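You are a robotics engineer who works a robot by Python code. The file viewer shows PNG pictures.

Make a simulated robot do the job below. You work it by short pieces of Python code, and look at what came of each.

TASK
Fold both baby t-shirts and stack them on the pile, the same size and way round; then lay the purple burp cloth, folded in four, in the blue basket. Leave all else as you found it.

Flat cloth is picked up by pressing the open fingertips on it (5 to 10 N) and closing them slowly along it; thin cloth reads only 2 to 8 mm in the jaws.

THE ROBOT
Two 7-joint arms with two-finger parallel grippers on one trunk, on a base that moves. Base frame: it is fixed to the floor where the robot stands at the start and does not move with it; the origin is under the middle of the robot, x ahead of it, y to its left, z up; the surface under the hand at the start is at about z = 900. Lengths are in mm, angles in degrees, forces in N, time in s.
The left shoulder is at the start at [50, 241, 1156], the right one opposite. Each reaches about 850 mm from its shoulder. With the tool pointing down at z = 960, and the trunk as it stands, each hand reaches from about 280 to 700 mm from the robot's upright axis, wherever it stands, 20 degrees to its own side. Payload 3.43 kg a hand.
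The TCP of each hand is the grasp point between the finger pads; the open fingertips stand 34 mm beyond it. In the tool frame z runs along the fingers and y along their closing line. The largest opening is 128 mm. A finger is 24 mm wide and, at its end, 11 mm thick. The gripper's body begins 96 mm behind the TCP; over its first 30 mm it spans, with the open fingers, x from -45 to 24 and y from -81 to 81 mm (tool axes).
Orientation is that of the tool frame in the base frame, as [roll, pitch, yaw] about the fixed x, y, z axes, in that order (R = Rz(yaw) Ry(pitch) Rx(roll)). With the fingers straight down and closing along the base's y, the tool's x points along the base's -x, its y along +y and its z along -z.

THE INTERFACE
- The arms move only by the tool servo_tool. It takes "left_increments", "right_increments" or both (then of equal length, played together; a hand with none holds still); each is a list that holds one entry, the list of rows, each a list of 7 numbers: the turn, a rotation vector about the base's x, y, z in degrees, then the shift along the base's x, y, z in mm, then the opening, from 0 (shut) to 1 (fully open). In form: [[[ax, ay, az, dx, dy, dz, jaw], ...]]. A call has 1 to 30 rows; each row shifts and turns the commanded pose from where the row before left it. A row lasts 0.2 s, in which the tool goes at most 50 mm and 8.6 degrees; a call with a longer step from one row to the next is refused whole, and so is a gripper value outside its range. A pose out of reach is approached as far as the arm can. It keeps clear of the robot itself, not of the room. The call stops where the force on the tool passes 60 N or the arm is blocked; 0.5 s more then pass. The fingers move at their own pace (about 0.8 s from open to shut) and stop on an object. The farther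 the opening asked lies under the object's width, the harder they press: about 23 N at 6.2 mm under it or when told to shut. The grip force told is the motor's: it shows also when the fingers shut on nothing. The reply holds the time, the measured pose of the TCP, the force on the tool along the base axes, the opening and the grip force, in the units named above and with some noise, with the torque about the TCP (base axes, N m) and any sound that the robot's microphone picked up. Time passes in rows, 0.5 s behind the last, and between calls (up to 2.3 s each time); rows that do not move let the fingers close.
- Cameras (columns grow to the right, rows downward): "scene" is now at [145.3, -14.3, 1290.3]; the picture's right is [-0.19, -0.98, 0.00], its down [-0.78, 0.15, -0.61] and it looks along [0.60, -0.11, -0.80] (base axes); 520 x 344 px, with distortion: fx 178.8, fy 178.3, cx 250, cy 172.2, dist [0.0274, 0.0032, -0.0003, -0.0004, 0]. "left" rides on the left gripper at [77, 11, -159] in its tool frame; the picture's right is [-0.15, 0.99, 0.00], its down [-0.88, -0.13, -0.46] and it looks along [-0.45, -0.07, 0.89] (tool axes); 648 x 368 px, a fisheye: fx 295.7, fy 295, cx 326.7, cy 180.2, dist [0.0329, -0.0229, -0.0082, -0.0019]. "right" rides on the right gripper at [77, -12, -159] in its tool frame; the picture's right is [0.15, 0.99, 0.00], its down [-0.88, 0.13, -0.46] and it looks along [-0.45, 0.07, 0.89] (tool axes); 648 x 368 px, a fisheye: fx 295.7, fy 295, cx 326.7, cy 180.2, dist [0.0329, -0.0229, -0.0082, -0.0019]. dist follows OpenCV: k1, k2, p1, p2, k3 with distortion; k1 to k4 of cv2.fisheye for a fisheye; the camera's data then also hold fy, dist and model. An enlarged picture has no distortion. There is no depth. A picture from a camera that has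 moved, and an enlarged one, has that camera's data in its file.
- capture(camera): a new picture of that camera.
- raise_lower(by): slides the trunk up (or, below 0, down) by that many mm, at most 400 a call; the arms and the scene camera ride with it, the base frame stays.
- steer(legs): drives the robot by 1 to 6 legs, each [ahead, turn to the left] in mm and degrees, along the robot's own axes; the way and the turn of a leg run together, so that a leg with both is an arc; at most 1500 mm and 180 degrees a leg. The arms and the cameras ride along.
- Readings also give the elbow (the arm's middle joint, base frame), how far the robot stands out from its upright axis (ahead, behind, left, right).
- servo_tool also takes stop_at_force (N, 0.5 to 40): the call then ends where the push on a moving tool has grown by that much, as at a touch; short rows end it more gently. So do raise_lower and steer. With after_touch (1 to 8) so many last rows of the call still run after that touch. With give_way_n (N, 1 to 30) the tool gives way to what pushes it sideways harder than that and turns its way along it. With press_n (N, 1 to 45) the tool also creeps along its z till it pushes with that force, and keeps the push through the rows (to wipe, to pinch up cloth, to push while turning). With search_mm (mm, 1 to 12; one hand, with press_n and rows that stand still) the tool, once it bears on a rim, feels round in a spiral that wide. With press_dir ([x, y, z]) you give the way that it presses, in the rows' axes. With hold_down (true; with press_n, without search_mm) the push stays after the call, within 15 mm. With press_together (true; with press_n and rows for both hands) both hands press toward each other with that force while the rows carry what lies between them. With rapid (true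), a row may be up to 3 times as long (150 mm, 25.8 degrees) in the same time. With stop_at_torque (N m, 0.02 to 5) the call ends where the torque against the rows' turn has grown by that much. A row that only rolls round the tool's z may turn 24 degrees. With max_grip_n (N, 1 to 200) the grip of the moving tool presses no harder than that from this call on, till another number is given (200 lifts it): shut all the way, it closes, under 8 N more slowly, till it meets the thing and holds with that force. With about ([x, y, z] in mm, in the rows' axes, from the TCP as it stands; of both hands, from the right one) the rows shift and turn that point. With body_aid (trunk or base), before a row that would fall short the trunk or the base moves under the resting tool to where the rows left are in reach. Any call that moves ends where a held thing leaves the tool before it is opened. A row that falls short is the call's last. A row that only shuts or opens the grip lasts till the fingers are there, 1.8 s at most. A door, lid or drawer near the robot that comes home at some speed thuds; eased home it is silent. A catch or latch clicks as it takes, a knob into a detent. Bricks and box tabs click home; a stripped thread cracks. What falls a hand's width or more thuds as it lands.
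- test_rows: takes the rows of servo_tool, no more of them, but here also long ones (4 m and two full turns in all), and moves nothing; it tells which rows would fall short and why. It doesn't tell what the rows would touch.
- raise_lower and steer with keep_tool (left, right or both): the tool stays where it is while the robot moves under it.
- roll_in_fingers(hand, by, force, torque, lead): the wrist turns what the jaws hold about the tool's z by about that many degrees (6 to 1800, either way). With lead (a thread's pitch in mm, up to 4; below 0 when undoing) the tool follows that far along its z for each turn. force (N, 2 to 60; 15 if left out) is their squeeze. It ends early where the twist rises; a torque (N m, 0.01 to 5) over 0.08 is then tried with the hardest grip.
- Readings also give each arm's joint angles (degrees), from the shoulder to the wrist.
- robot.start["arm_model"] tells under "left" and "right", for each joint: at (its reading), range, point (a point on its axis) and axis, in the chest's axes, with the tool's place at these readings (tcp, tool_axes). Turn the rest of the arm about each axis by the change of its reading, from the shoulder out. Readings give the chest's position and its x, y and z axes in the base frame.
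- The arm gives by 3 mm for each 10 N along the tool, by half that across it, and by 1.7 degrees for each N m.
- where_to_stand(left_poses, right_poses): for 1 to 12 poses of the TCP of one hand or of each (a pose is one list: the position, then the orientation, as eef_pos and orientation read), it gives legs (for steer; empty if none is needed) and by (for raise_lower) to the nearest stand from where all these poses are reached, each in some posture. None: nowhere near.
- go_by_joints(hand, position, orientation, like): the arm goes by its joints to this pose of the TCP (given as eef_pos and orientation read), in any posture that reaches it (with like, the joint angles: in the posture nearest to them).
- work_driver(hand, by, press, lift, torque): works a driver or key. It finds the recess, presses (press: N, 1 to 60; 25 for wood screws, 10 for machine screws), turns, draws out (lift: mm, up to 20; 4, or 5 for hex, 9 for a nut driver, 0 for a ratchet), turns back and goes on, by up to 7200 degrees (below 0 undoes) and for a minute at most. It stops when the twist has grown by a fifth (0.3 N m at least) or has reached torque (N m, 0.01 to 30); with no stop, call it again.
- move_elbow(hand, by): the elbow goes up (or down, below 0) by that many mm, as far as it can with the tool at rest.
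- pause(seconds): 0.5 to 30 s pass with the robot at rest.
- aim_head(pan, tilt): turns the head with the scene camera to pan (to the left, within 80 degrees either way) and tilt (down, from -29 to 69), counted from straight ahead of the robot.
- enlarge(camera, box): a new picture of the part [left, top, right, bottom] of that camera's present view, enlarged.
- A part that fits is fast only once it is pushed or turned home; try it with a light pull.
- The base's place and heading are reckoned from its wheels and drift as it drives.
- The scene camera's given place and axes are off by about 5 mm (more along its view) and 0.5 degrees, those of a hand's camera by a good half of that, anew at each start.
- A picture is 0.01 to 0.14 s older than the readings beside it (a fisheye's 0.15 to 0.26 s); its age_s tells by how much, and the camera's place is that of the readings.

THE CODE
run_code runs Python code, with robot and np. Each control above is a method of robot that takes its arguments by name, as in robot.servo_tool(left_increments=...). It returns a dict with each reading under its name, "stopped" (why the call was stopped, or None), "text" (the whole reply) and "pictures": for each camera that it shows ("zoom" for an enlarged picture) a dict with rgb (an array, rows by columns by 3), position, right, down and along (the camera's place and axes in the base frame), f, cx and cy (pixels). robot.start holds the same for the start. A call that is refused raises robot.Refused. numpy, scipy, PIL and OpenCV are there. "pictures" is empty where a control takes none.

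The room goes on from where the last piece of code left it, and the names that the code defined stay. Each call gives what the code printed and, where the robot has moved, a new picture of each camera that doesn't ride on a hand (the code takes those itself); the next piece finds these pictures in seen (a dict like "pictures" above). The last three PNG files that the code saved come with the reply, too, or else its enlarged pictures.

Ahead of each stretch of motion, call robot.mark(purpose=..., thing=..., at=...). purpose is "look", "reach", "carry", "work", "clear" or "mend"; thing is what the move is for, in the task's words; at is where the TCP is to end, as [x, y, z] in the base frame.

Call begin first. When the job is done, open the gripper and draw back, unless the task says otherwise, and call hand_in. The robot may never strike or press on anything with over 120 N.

Request:
begin()

```text
The code runs in /workdir/runs/start0.
t: 0.0
left_eef_pos: [388.6, 206.5, 1133.9]
left_orientation: [-179.9, 0.0, 179.9]
left_force: [0.0, 0.0, 0.0]
left_moment: [0.0, 0.0, 0.0]
left_width: 128.1
left_grasp_force: 0.1
left_joint angles: [135.0, 45.4, -106.2, 105.3, 124.1, -98.2, 57.9]
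left_elbow: [218.0, 448.0, 1315.0]
right_eef_pos: [432.2, -86.9, 1110.0]
right_orientation: [-180.0, 0.0, 179.9]
right_force: [0.0, 0.0, 0.0]
right_moment: [0.0, 0.0, 0.0]
right_width: 128.1
right_grasp_force: 0.1
right_joint angles: [119.7, 25.0, -94.3, 91.7, -62.8, 97.4, -112.4]
right_elbow: [302.0, -354.0, 1298.0]
trunk travel left (down, up): [-327.0, 74.0]
robot x, y, heading: [0.0, -3.5, -0.1]
stands out: [480.0, 280.0, 520.0, 420.0]
chest position: [-0.0, -0.0, 1155.8]
chest axes: [[1.0, 0.0, 0.0], [0.0, 1.0, 0.0], [0.0, 0.0, 1.0]]
head pan, tilt: [-10.8, 52.7]
at 0 s; pictures: scene
```

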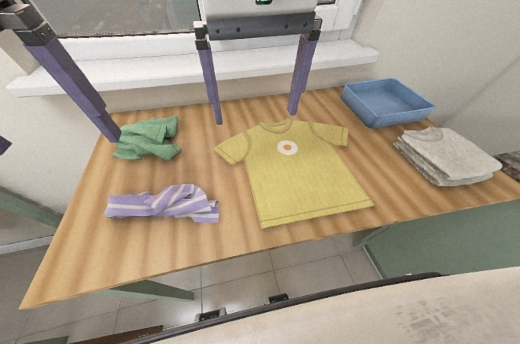

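```python
print(robot.start.keys())
for k,v in robot.start.items():
    if k not in('pictures',): print(k, v)
from PIL import Image
import cv2
def save(p,name,scale=1):
    im=Image.fromarray(np.asarray(p['rgb']).astype(np.uint8))
    if scale!=1: im=im.resize((int(im.width*scale),int(im.height*scale)),Image.LANCZOS)
    im.save(name)
sc=robot.capture(camera='scene')
print(sc.keys(), sc['pictures'].keys())
p=sc['pictures']['scene']
print({k:v for k,v in p.items() if k!='rgb'})
save(p,'scene.png',2.5)
l=robot.capture(camera='left')['pictures']['left']; r=robot.capture(camera='right')['pictures']['right']
save(l,'l.png',2); save(r,'r.png',2)
print({k:v for k,v in l.items() if k!='rgb'})
```

```text
dict_keys(['stopped', 'text', 't', 'left_eef_pos', 'left_orientation', 'left_force', 'left_moment', 'left_width', 'left_grasp_force', 'left_joint angles', 'left_elbow', 'right_eef_pos', 'right_orientation', 'right_force', 'right_moment', 'right_width', 'right_grasp_force', 'right_joint angles', 'right_elbow', 'trunk travel left (down, up)', 'robot x, y, heading', 'stands out', 'chest position', 'chest axes', 'head pan, tilt', 'pictures', 'arm_model'])
stopped None
text t: 0.0
left_eef_pos: [388.6, 206.5, 1133.9]
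left_orientation: [-179.9, 0.0, 179.9]
left_force: [0.0, 0.0, 0.0]
left_moment: [0.0, 0.0, 0.0]
left_width: 128.1
left_grasp_force: 0.1
left_joint angles: [135.0, 45.4, -106.2, 105.3, 124.1, -98.2, 57.9]
left_elbow: [218.0, 448.0, 1315.0]
right_eef_pos: [432.2, -86.9, 1110.0]
right_orientation: [-180.0, 0.0, 179.9]
right_force: [0.0, 0.0, 0.0]
right_moment: [0.0, 0.0, 0.0]
right_width: 128.1
right_grasp_force: 0.1
right_joint angles: [119.7, 25.0, -94.3, 91.7, -62.8, 97.4, -112.4]
right_elbow: [302.0, -354.0, 1298.0]
trunk travel left (down, up): [-327.0, 74.0]
robot x, y, heading: [0.0, -3.5, -0.1]
stands out: [480.0, 280.0, 520.0, 420.0]
chest position: [-0.0, -0.0, 1155.8]
chest axes: [[1.0, 0.0, 0.0], [0.0, 1.0, 0.0], [0.0, 0.0, 1.0]]
head pan, tilt: [-10.8, 52.7]
t 0.0
left_eef_pos [388.6, 206.5, 1133.9]
left_orientation [-179.9, 0.0, 179.9]
left_force [0.0, 0.0, 0.0]
left_moment [0.0, 0.0, 0.0]
left_width 128.1
left_grasp_force 0.1
left_joint angles [135.0, 45.4, -106.2, 105.3, 124.1, -98.2, 57.9]
left_elbow [218.0, 448.0, 1315.0]
right_eef_pos [432.2, -86.9, 1110.0]
right_orientation [-180.0, 0.0, 179.9]
right_force [0.0, 0.0, 0.0]
right_moment [0.0, 0.0, 0.0]
right_width 128.1
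right_grasp_force 0.1
right_joint angles [119.7, 25.0, -94.3, 91.7, -62.8, 97.4, -112.4]
right_elbow [302.0, -354.0, 1298.0]
trunk travel left (down, up) [-327.0, 74.0]
robot x, y, heading [0.0, -3.5, -0.1]
stands out [480.0, 280.0, 520.0, 420.0]
chest position [-0.0, -0.0, 1155.8]
chest axes [[1.0, 0.0, 0.0], [0.0, 1.0, 0.0], [0.0, 0.0, 1.0]]
head pan, tilt [-10.8, 52.7]
arm_model {'left': {'at': [134.96, 45.36, -106.17, 105.31, 124.07, -98.25, 57.91], 'range': [[-66.0, 170.0], [-23.0, 147.0], [-147.0, 147.0], [2.0, 144.0], [-164.0, 164.0], [-115.0, 115.0], [-172.0, 172.0]], 'point': [[50.0, 176.8, 0.0], [50.0, 241.2, 0.0], [96.2, 307.3, 46.2], [217.8, 448.2, 159.6], [281.3, 377.9, 184.6], [388.4, 206.7, 214.1], [388.5, 206.7, 159.1]], 'axis': [[0.0, -1.0, 0.0], [-0.7066, 0.0, 0.7077], [-0.4973, -0.7115, -0.4965], [0.5383, 0.1957, -0.8197], [-0.5249, 0.8388, -0.1445], [-0.8477, -0.5305, 0.0001], [-0.0005, 0.001, 1.0]], 'slides': [False, False, False, False, False, False, False], 'tcp': [388.5, 206.5, -21.9], 'tool_axes': [[-1.0, 0.001, -0.0005], [0.001, 1.0, -0.001], [0.0005, -0.001, -1.0]]}, 'right': {'at': [119.71, 24.96, -94.33, 91.68, -62.82, 97.43, -112.44], 'range': [[-66.0, 170.0], [-23.0, 147.0], [-147.0, 147.0], [2.0, 144.0], [-164.0, 164.0], [-115.0, 115.0], [-172.0, 172.0]], 'point': [[50.0, -176.7, 0.0], [50.0, -241.1, 0.0], [123.2, -280.4, 41.8], [302.2, -353.9, 142.1], [354.6, -273.9, 163.7], [432.0, -87.0, 190.1], [432.1, -87.0, 135.1]], 'axis': [[0.0, -1.0, 0.0], [0.4956, 0.0, -0.8685], [0.7874, -0.422, 0.4493], [-0.4665, 0.0684, 0.8819], [0.3796, 0.916, 0.1297], [-0.9238, 0.3829, -0.0004], [0.0006, 0.0003, -1.0]], 'slides': [False, False, False, False, False, False, False], 'tcp': [432.2, -86.9, -45.9], 'tool_axes': [[-1.0, 0.0012, -0.0006], [0.0012, 1.0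, 0.0003], [0.0006, 0.0003, -1.0]]}}
dict_keys(['stopped', 'text', 'taken', 'pictures']) dict_keys(['scene'])
{'position': array([ 145.3,  -14.3, 1290.3]), 'right': array([-0.1871, -0.9823,  0.    ]), 'down': array([-0.781 ,  0.1488, -0.6066]), 'along': array([ 0.5959, -0.1135, -0.795 ]), 'f': 178.8, 'cx': 250.0, 'cy': 172.2, 'fy': 178.3, 'dist': array([ 0.0274,  0.0032, -0.0003, -0.0004,  0.    ]), 'model': 'radial', 'age_s': 0.105}
{'position': array([ 309.7,  218.2, 1293.4]), 'right': array([ 0.1464,  0.9892, -0.0019]), 'down': array([ 0.8806, -0.1294,  0.4558]), 'along': array([ 0.4506, -0.0684, -0.8901]), 'f': 295.7, 'cx': 326.7, 'cy': 180.2, 'fy': 295.0, 'dist': array([ 0.0329, -0.0229, -0.0082, -0.0019]), 'model': 'fisheye', 'age_s': 0.218}
at 0 s; pictures: scene.png, l.png, r.png
```

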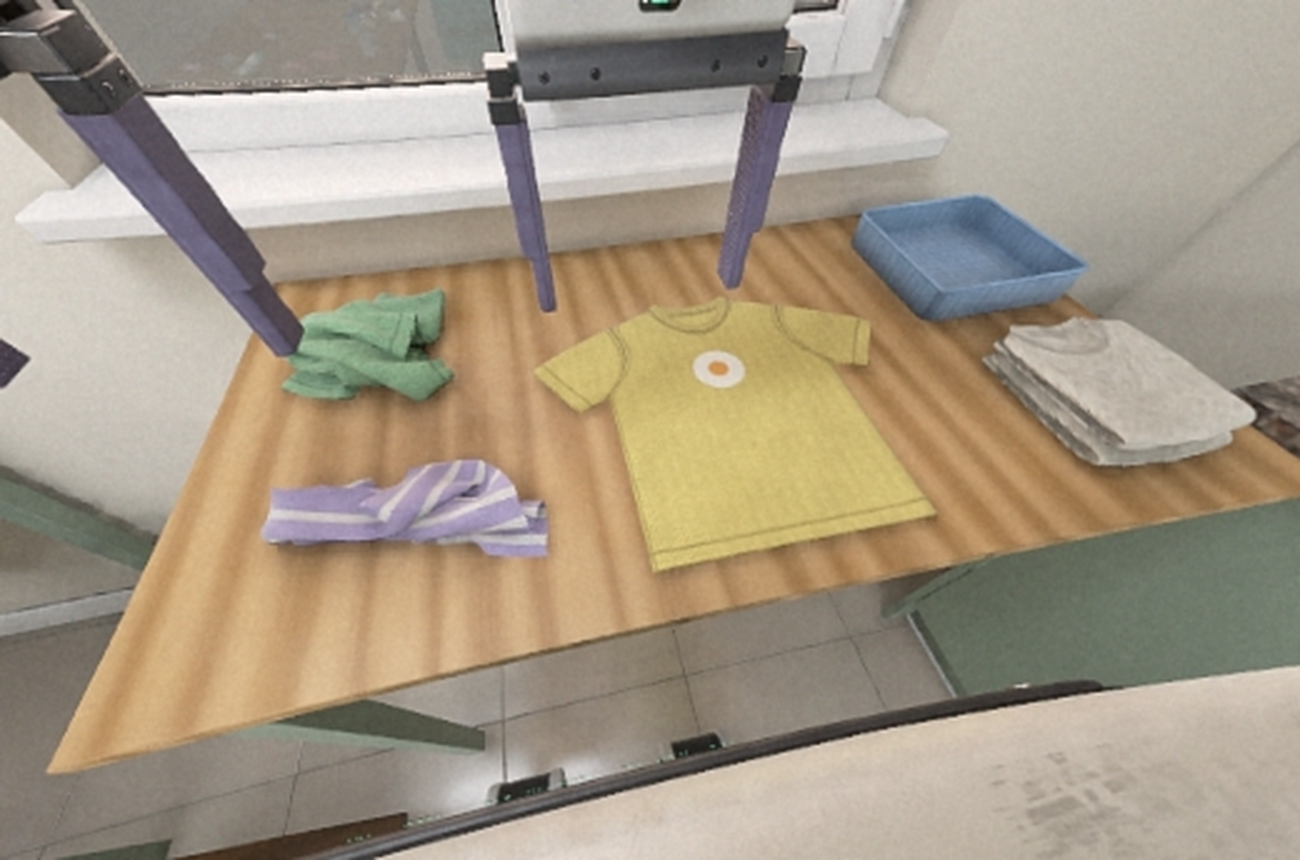

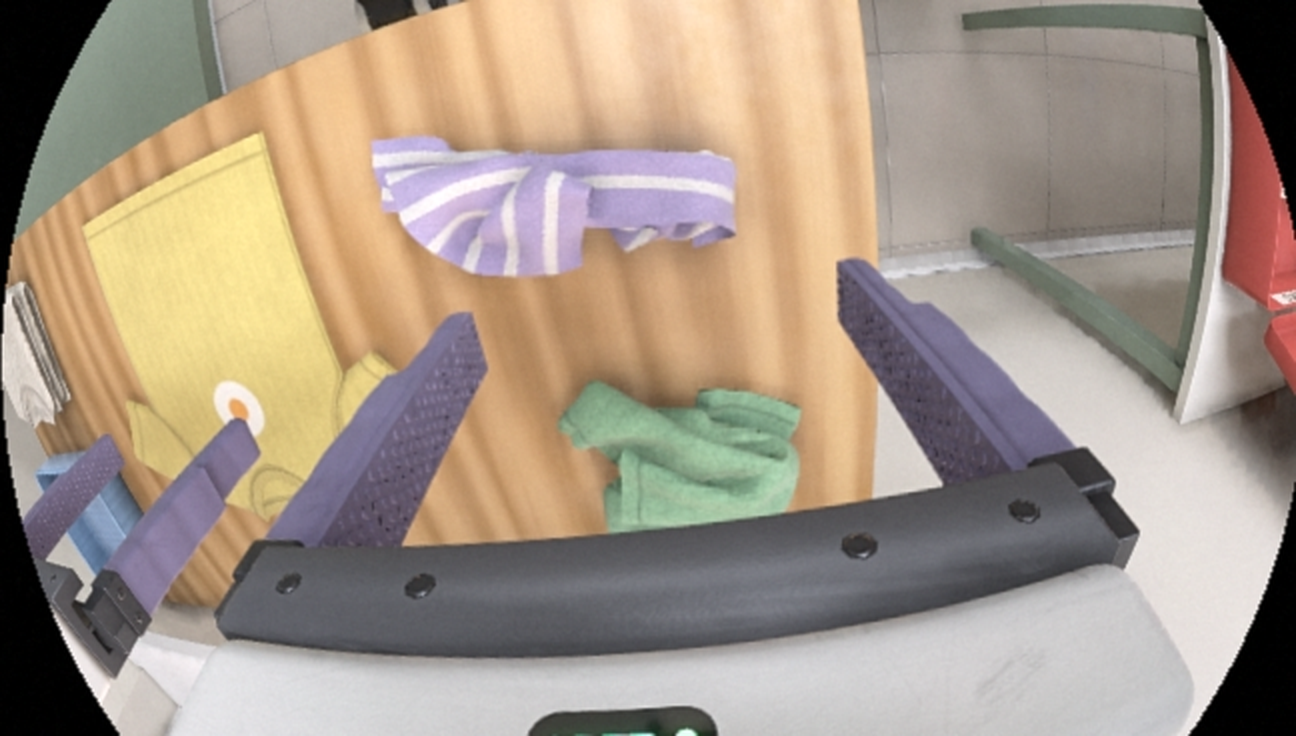

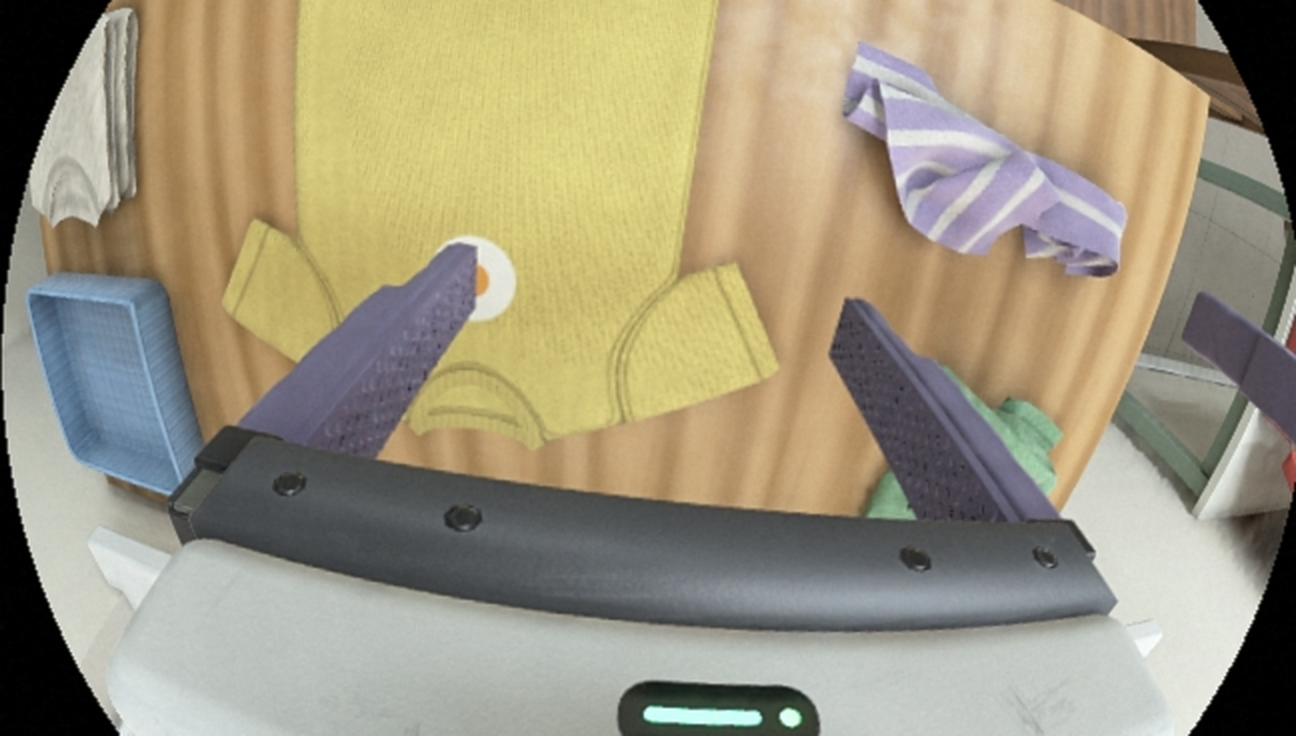

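```python
def cam_axes(p): return np.array([p['right'],p['down'],p['along']],float)
def project(p,P):
    P=np.asarray(P,float); sh=P.shape[:-1]
    Q=(P.reshape(-1,3)-p['position'])@cam_axes(p).T
    z=np.maximum(Q[:,2],1e-6); x=Q[:,0]/z; y=Q[:,1]/z
    m=p.get('model'); d=p.get('dist'); fy=p.get('fy',p['f'])
    if m=='fisheye':
        r=np.hypot(Q[:,0],Q[:,1]); th=np.arctan2(r,Q[:,2])
        td=th*(1+d[0]*th**2+d[1]*th**4+d[2]*th**6+d[3]*th**8)
        td=np.where(th<1.3,td,1e3)
        x=td*Q[:,0]/np.maximum(r,1e-9); y=td*Q[:,1]/np.maximum(r,1e-9)
    elif m=='radial' and d is not None:
        r2=x*x+y*y; k=1+d[0]*r2+d[1]*r2**2+d[4]*r2**3
        x,y=x*k+2*d[2]*x*y+d[3]*(r2+2*x*x), y*k+d[2]*(r2+2*y*y)+2*d[3]*x*y
    return np.stack([p['cx']+p['f']*x,p['cy']+fy*y],-1).reshape(sh+(2,))
def ray(p,u,v):
    m=p.get('model'); d=p.get('dist'); fy=p.get('fy',p['f'])
    K=np.array([[p['f'],0,p['cx']],[0,fy,p['cy']],[0,0,1.]])
    pt=np.array([[[u,v]]],float)
    if m=='fisheye': x,y=cv2.fisheye.undistortPoints(pt,K,np.array(d,float))[0,0]
    elif m=='radial' and d is not None: x,y=cv2.undistortPoints(pt,K,np.array(d,float))[0,0]
    else: x,y=(u-p['cx'])/p['f'],(v-p['cy'])/fy
    r=np.array([x,y,1.])@cam_axes(p); return r/np.linalg.norm(r)
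def onz(p,u,v,z=900):
    r=ray(p,u,v); return p['position']+r*(z-p['position'][2])/r[2]
def tri(obs):
    A=np.zeros((3,3)); b=np.zeros(3)
    for p,u,v in obs:
        r=ray(p,u,v); M=np.eye(3)-np.outer(r,r); A+=M; b+=M@p['position']
    X=np.linalg.solve(A,b)
    return X,[float(np.linalg.norm(np.cross(X-p['position'],ray(p,u,v)))) for p,u,v in obs]
def top(p,xr=(180,760),yr=(-760,480),z=900,s=1.0,grid=50,name=None):
    xs=np.arange(xr[1],xr[0],-1/s); ys=np.arange(yr[1],yr[0],-1/s)
    X,Y=np.meshgrid(xs,ys,indexing='ij')
    uv=project(p,np.stack([X,Y,np.full_like(X,z)],-1)).astype(np.float32)
    im=cv2.remap(np.ascontiguousarray(p['rgb']).astype(np.uint8),uv[...,0],uv[...,1],cv2.INTER_CUBIC)
    if grid:
        ov=im.copy()
        for x in range(int(np.ceil(xr[0]/grid)*grid),int(xr[1]),grid):
            r=int(round((xr[1]-x)*s)); cv2.line(ov,(0,r),(im.shape[1],r),(0,0,255),1)
        for y in range(int(np.ceil(yr[0]/grid)*grid),int(yr[1]),grid):
            c=int(round((yr[1]-y)*s)); cv2.line(ov,(c,0),(c,im.shape[0]),(0,0,255),1)
        im=cv2.addWeighted(ov,0.25,im,0.75,0)
        for x in range(int(np.ceil(xr[0]/grid)*grid),int(xr[1]),grid):
            r=int(round((xr[1]-x)*s)); cv2.putText(im,str(x),(2,r-2),0,0.4,(255,0,0),1,cv2.LINE_AA)
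        for y in range(int(np.ceil(yr[0]/grid)*grid),int(yr[1]),grid):
            c=int(round((yr[1]-y)*s)); cv2.putText(im,str(y),(c+1,12),0,0.4,(255,0,0),1,cv2.LINE_AA)
    if name: Image.fromarray(im).save(name)
    return im
top(p,xr=(150,800),yr=(-800,500),name='top.png');
z1=robot.enlarge(camera='scene',box=[380,110,510,196])['pictures']['zoom']
print({k:(v if k!='rgb' else v.shape) for k,v in z1.items()})
save(z1,'z1.png',2)
z2=robot.enlarge(camera='right',box=[0,0,150,130])['pictures']['zoom']; save(z2,'z2.png',2)
print({k:(v if k!='rgb' else v.shape) for k,v in z2.items()})
```

```text
{'position': array([ 145.3,  -14.3, 1290.3]), 'right': array([-0.1871, -0.9823,  0.    ]), 'down': array([-0.781 ,  0.1488, -0.6066]), 'along': array([ 0.5959, -0.1135, -0.795 ]), 'f': 731.0, 'cx': -501.9, 'cy': 250.3, 'age_s': 0.105, 'rgb': (347, 520, 3)}
{'position': array([ 354.8,  -98.4, 1268.8]), 'right': array([-1.461e-01,  9.893e-01, -9.000e-04]), 'down': array([0.8806, 0.1305, 0.4554]), 'along': array([ 0.4506,  0.0657, -0.8903]), 'f': 332.2, 'cx': 712.2, 'cy': 712.2, 'age_s': 0.172, 'rgb': (648, 648, 3)}
at 0 s; pictures: top.png, z1.png, z2.png
```

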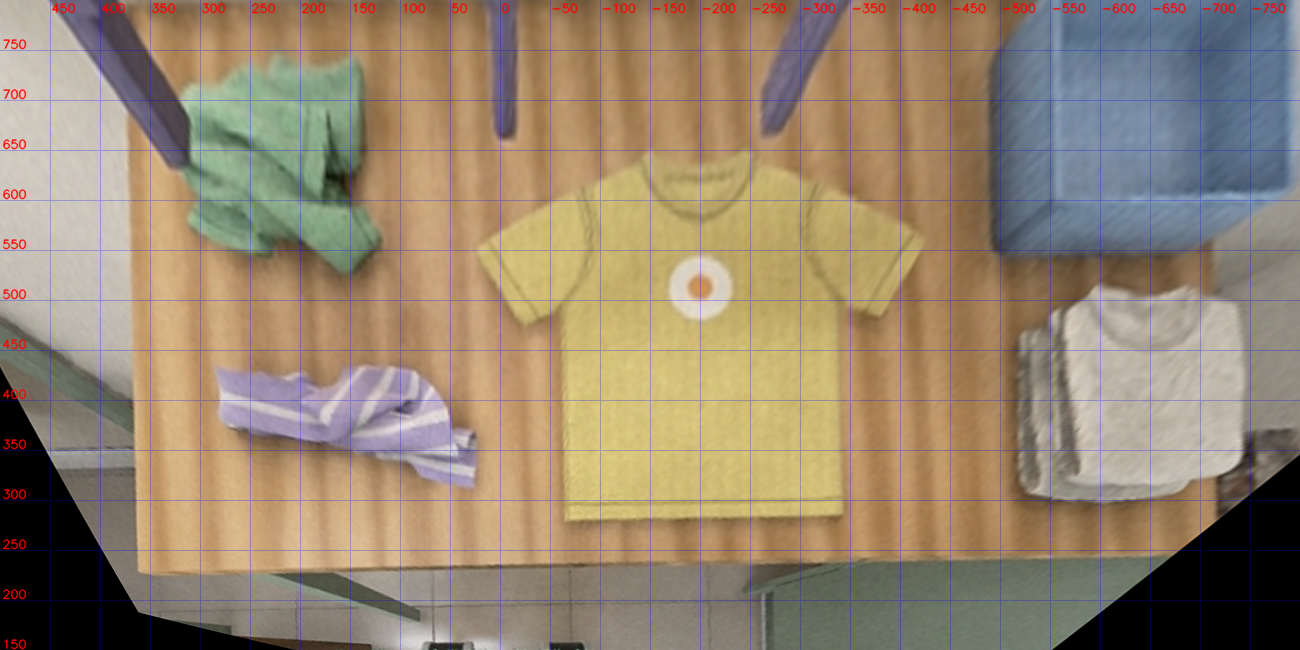

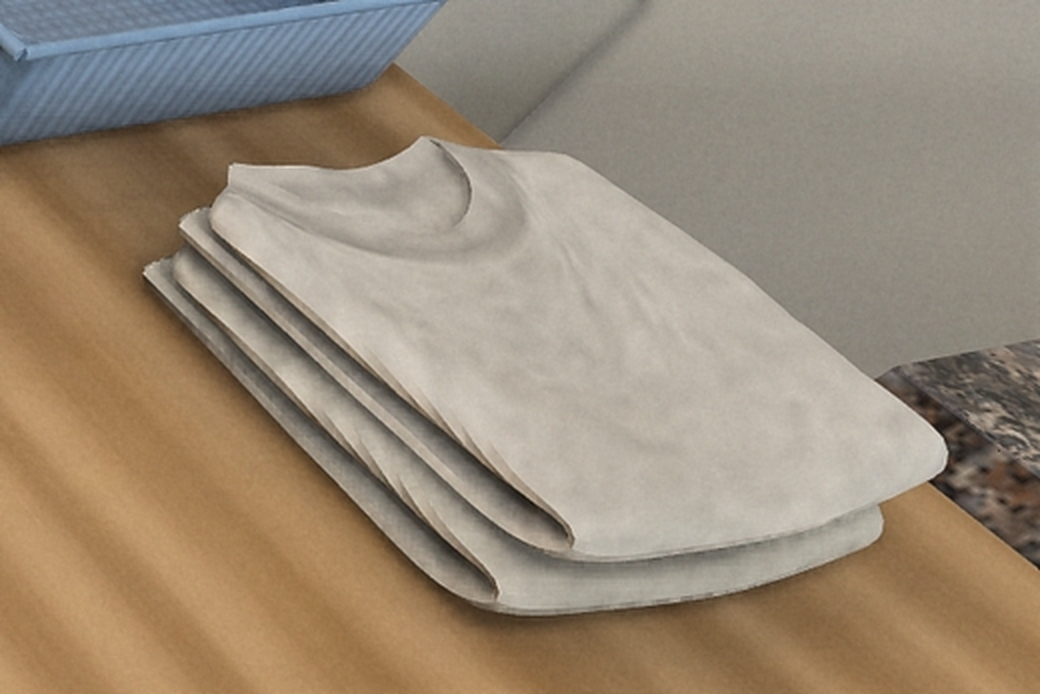

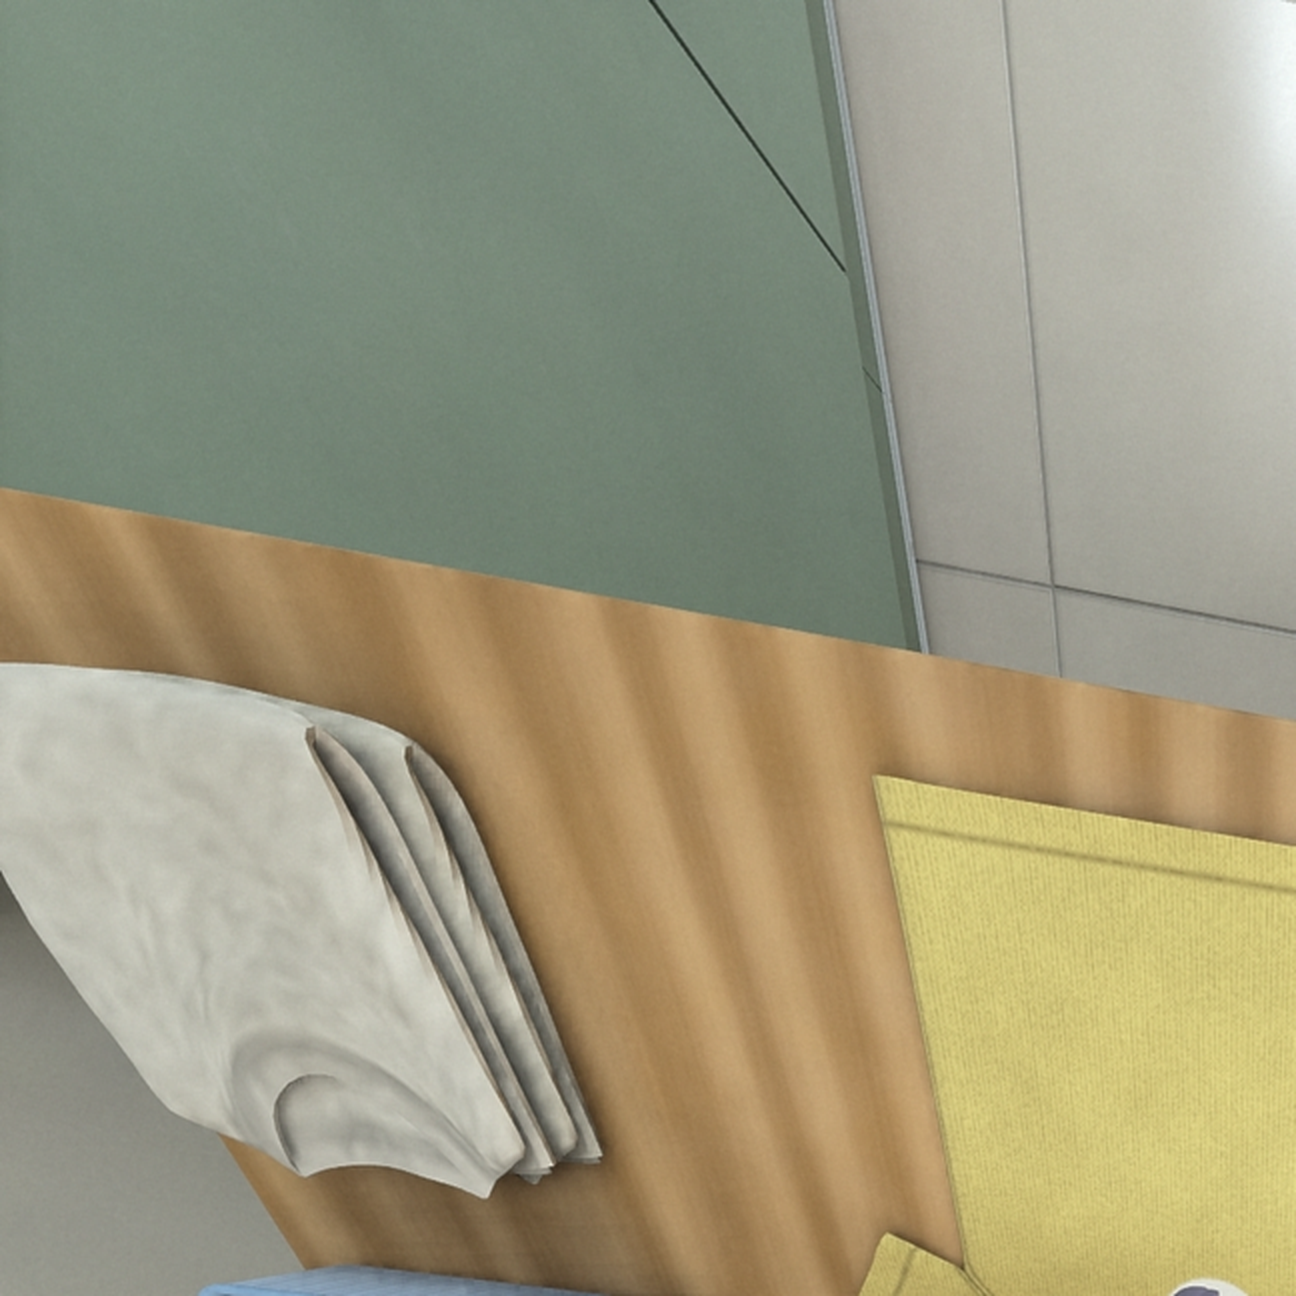

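```python
def zoom(cam,box,name=None,scale=2):
    z=robot.enlarge(camera=cam,box=[int(b) for b in box])['pictures']['zoom']
    if name: save(z,name,scale)
    return z
za=zoom('left',[265,175,415,275],'a.png')
zb=zoom('scene',[100,105,195,170],'b.png')
zc=zoom('left',[175,50,385,160],'c.png')
# triangulate
print('hem L',tri([(p,652/2.5,571/2.5),(l,262/2,132/2)]))
print('hem R',tri([(p,935/2.5,516/2.5),(l,83/2,232/2),(z2,874/2,774/2)]))
print('sleeve',tri([(p,534/2.5,371/2.5),(r,779/2,370/2)]))
print('pile neckL',tri([(z1,231/2,164/2),(z2,487/2,1198/2)]))
print('pile neckR',tri([(z1,424/2,137/2),(z2,302/2,1176/2)]))
print('pile shoulderR',tri([(z1,568/2,155/2),(z2,168/2,1108/2)]))
print('pile fold L',tri([(z1,574/2,541/2),(z2,310/2,730/2)]))
print('pile2 fold L',tri([(z1,497/2,595/2),(z2,409/2,748/2)]))
print('pile2 hem L',tri([(z1,143/2,272/2),(z2,601/2,1160/2)]))
print('pile1 sh L',tri([(z1,211/2,218/2),(z2,523/2,1152/2)]))
```

```text
hem L (array([277.11296223, -63.5713284 , 910.29370167]), [1.2390138285094068, 1.2390138285094283])
hem R (array([ 281.45868463, -334.42800875,  908.04269388]), [1.982587536412094, 6.041128523203676, 5.1438637146484565])
sleeve (array([530.59585977,  17.54545565, 914.77286665]), [3.432079230826298, 3.4320792308262])
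pile neckL (array([ 462.75922091, -515.75488109,  952.94173735]), [0.9655259557158465, 0.9655259557159052])
pile neckR (array([ 465.9526299 , -599.23765692,  949.51534702]), [1.131404805456256, 1.1314048054563102])
pile shoulderR (array([ 442.08415398, -630.29658681,  955.5331579 ]), [1.4189747844488512, 1.4189747844485747])
pile fold L (array([ 301.88979253, -505.2973424 ,  948.67394313]), [0.6816278697528665, 0.6816278697530945])
pile2 fold L (array([ 298.64405481, -496.51643763,  928.23652584]), [0.3364019816698943, 0.3364019816694985])
pile2 hem L (array([ 445.99264401, -491.72683837,  921.69295851]), [0.1445635164206481, 0.14456351642048834])
pile1 sh L (array([ 439.28845907, -490.0363762 ,  952.98533907]), [0.7653469937680154, 0.7653469937682158])
at 0 s; pictures: a.png, b.png, c.png
```

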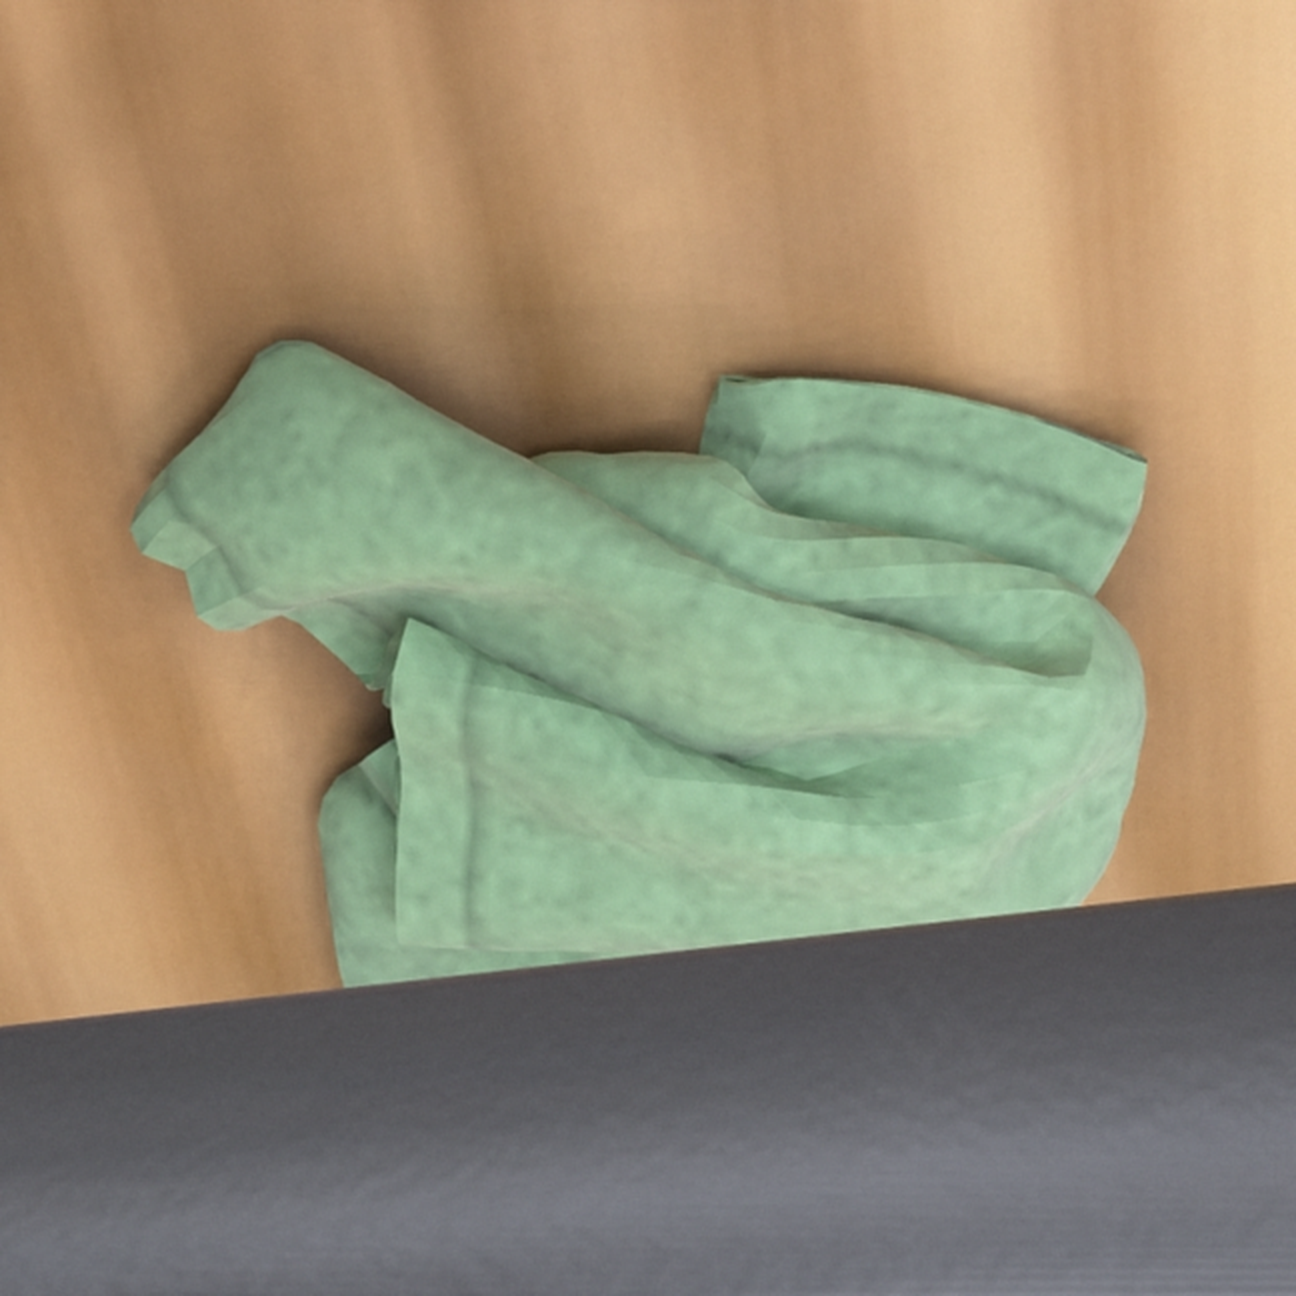

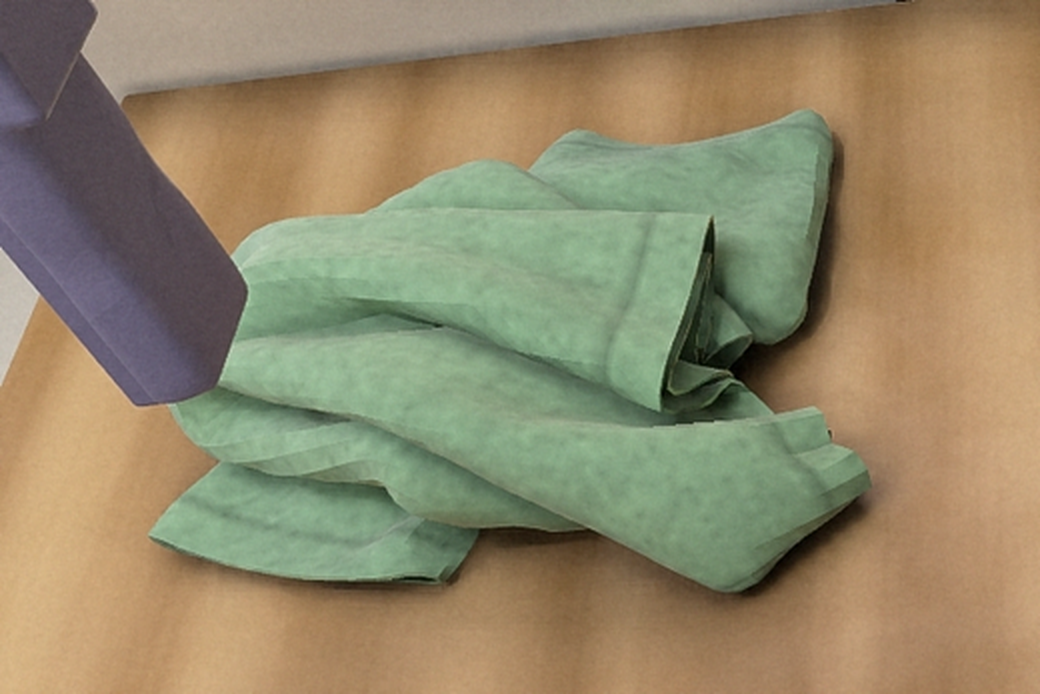

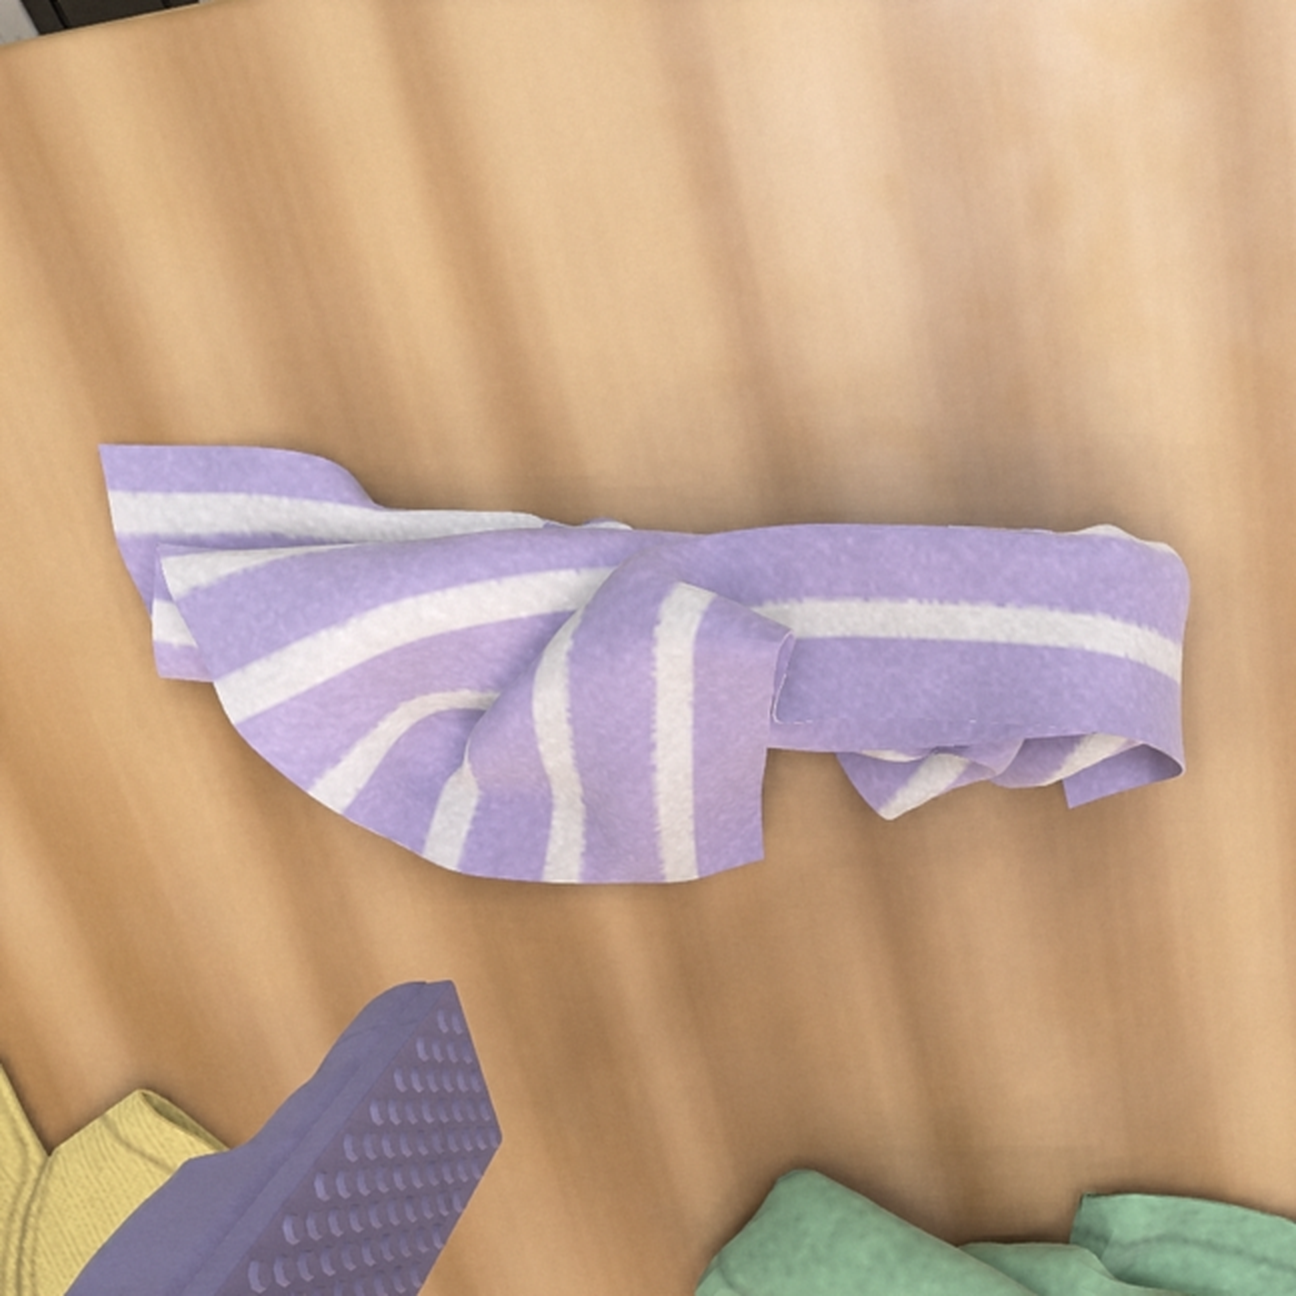

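```python
zy=zoom('scene',[205,110,385,235],'a.png')
top(zy,xr=(240,700),yr=(-460,60),z=905,s=2,name='b.png');
top(r,xr=(240,700),yr=(-460,60),z=905,s=2,name='c.png');
print(zy['rgb'].shape)
```

```text
(347, 520, 3)
at 0 s; pictures: a.png, b.png, c.png
```

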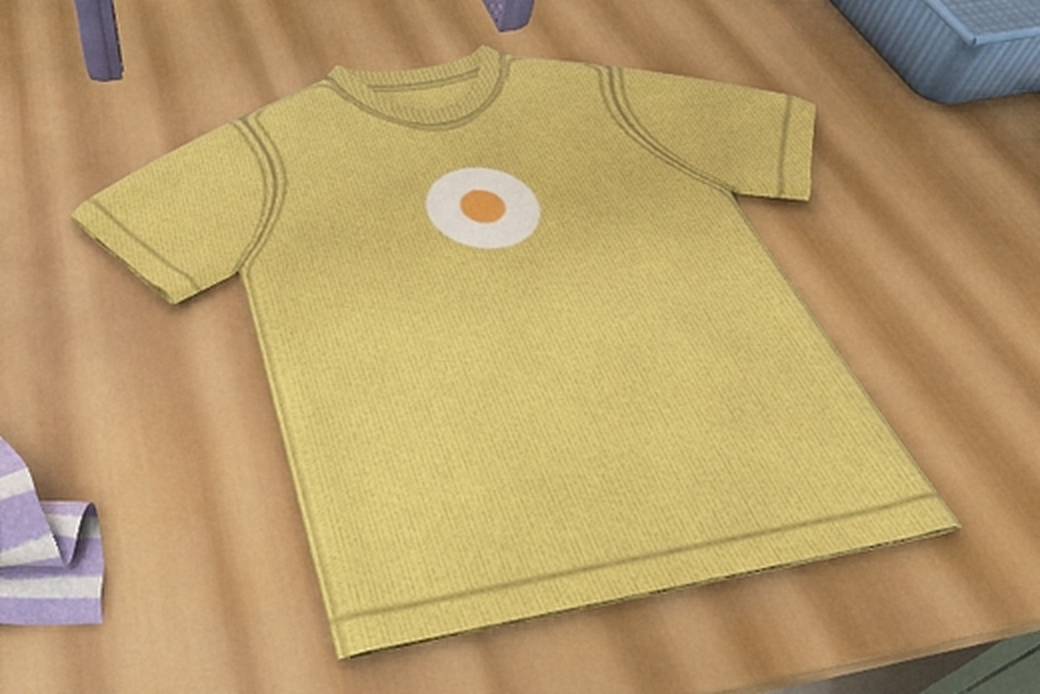

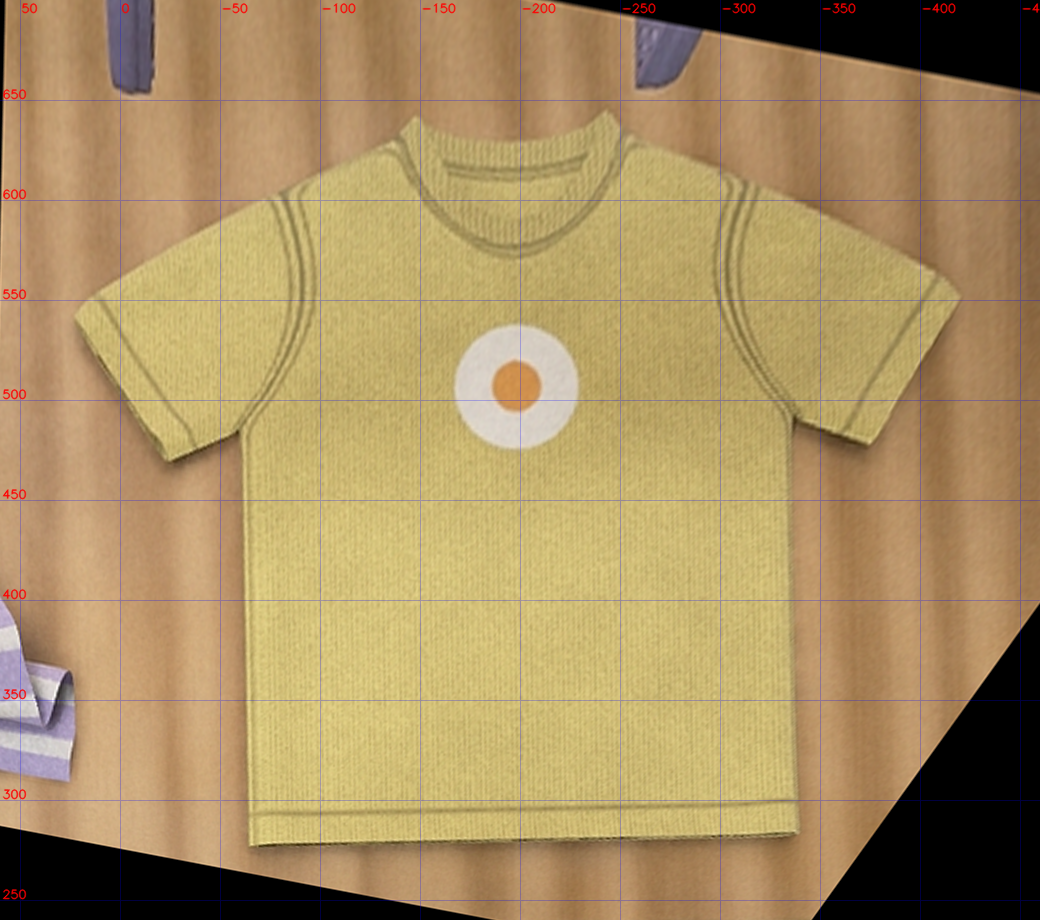

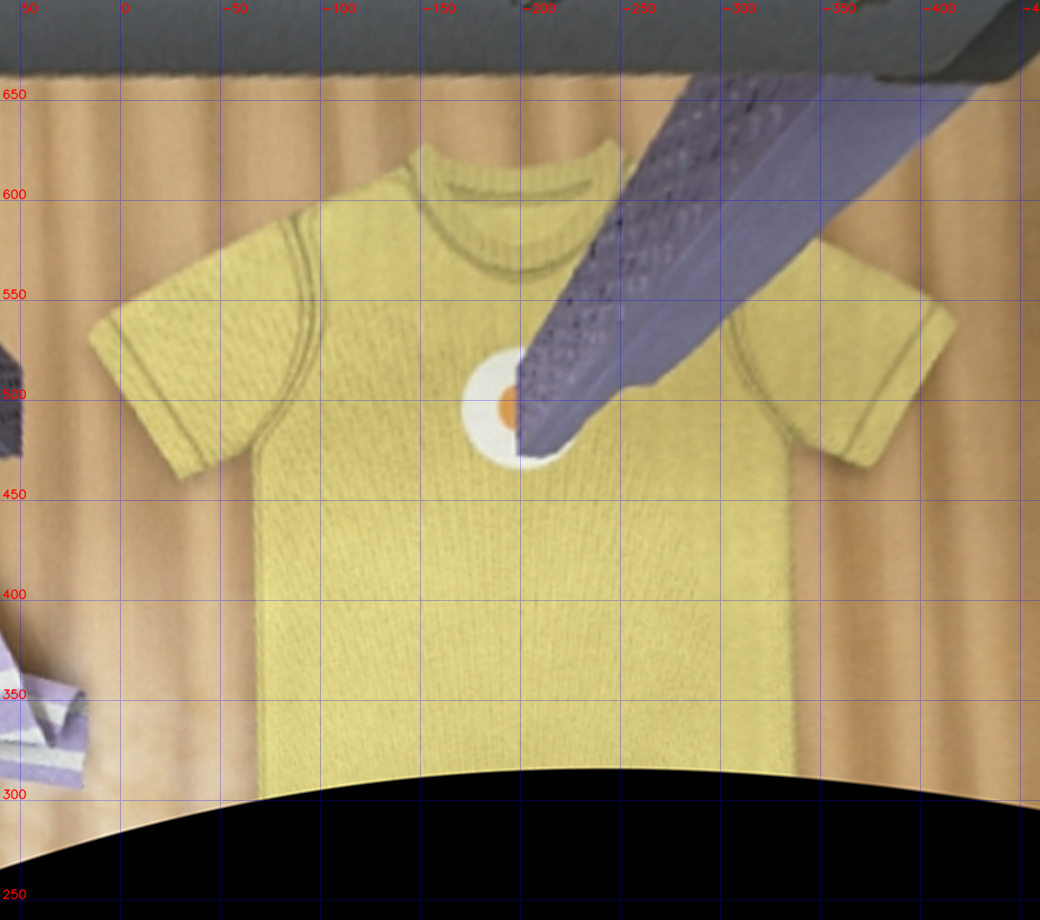

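```python
from scipy.spatial.transform import Rotation as Rot
def Rm(o): return Rot.from_euler('xyz',o,degrees=True).as_matrix()
S=dict(robot.start)
def tipcorners(S,h):
    R=Rm(S[h+'_orientation']); w=S[h+'_width']/2
    pts=np.array([[sx*12,sy*(w+t),34] for sy in(1,-1) for t in(0,11) for sx in(1,-1)])
    return np.array(S[h+'_eef_pos'])+pts@R.T
def overlay(z,P,scale=2):
    im=cv2.resize(np.ascontiguousarray(z['rgb']).astype(np.uint8),None,fx=scale,fy=scale,interpolation=cv2.INTER_CUBIC)
    for q in project(z,P):
        q=(q+0.5)*scale-0.5
        if np.all(np.abs(q)<1e4): cv2.circle(im,(int(round(q[0])),int(round(q[1]))),2,(255,0,0),-1)
    return im
ims=[]
for cam,h,pp in(('scene','right',p),('scene','left',p),('right','right',r),('left','left',l)):
    P=tipcorners(S,h)
    for k in(0,4):
        c=project(pp,P[k:k+4]).mean(0)
        if c[0]<20: continue
        z=zoom(cam,[c[0]-24,c[1]-24,c[0]+24,c[1]+24])
        im=overlay(z,P,1); q=project(z,P[k:k+4]).mean(0).astype(int)
        im=np.pad(im,((200,200),(200,200),(0,0)))[q[1]+200-170:q[1]+200+170,q[0]+200-170:q[0]+200+170]
        ims.append(im); print(cam,h,k,z['f'],im.shape)
while len(ims)<8: ims.append(np.zeros_like(ims[0]))
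Image.fromarray(np.vstack([np.hstack(ims[:4]),np.hstack(ims[4:])])).save('a.png')
```

```text
scene right 0 1295.8 (340, 340, 3)
scene right 4 1297.9 (340, 340, 3)
scene left 4 1302.2 (340, 340, 3)
right right 0 2417.3 (340, 340, 3)
right right 4 2417.3 (340, 340, 3)
left left 0 2417.3 (340, 340, 3)
left left 4 2417.3 (340, 340, 3)
at 0 s; pictures: a.png
```

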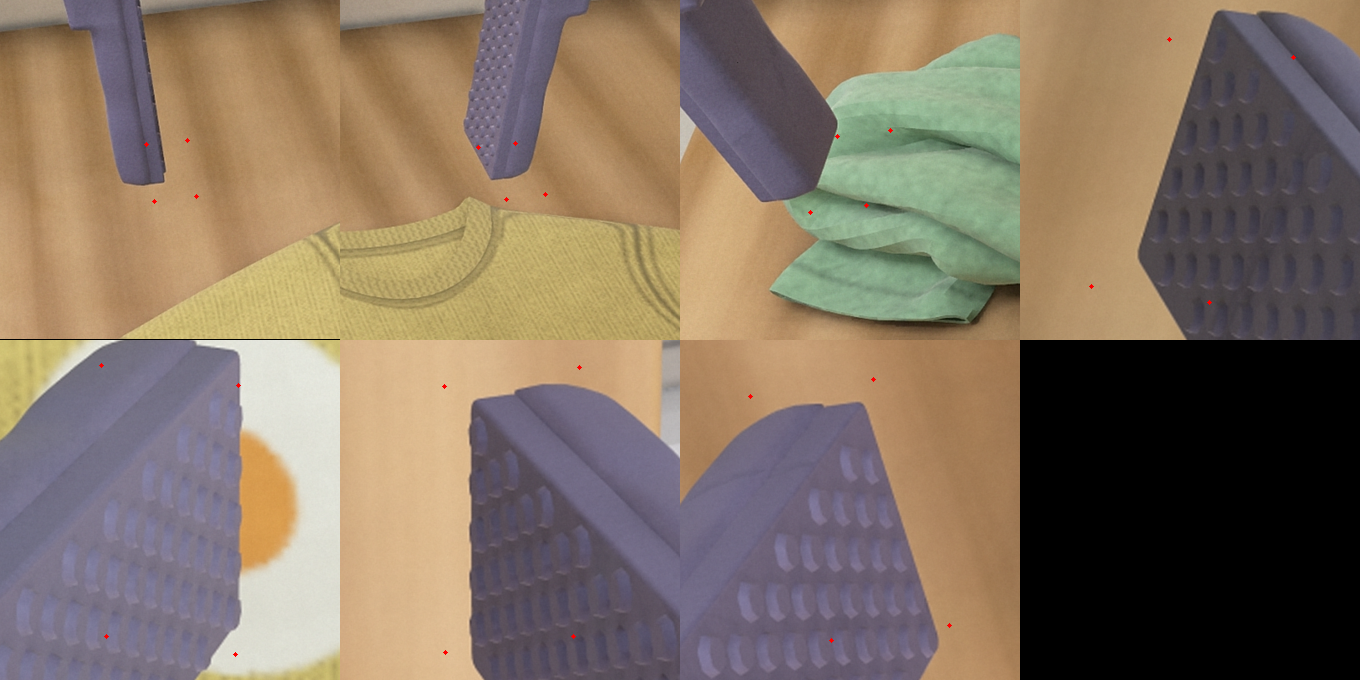

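```python
from scipy.optimize import least_squares
def zoom_at(cam,pp,P,half=24):
    c=project(pp,np.array(P,float)); H,W=pp['rgb'].shape[:2]
    x0=int(np.clip(c[0]-half,0,W-2*half)); y0=int(np.clip(c[1]-half,0,H-2*half))
    return zoom(cam,[x0,y0,x0+2*half,y0+2*half])
feat={'hemL':(275,-66),'hemR':(282,-337),'pitL':(480,-63),'pitR':(487,-335),'slL':(537,19),'slL2':(465,-27),'slR':(545,-418),'slR2':(473,-374),'neckL':(635,-150),'neckR':(638,-244),'tabc':(226,358),'purp':(308,20)}
ZZ={}
rows=[]
for cam,pp in(('scene',p),('right',r),('left',l)):
    row=[]
    for k,(x,y) in feat.items():
        c=project(pp,np.array([x,y,904.])); H,W=pp['rgb'].shape[:2]
        if not(0<c[0]<W and 0<c[1]<H): row.append(np.zeros((200,200,3),np.uint8)); continue
        z=zoom_at(cam,pp,[x,y,904.]); ZZ[cam,k]=z
        row.append(top(z,xr=(x-25,x+25),yr=(y-25,y+25),z=904,s=4,grid=0))
    rows.append(row)
im=np.vstack([np.hstack(rw[:6]) for rw in rows]+[np.hstack(rw[6:]) for rw in rows])
Image.fromarray(im).save('a.png')
```

```text
at 0 s; pictures: a.png
```

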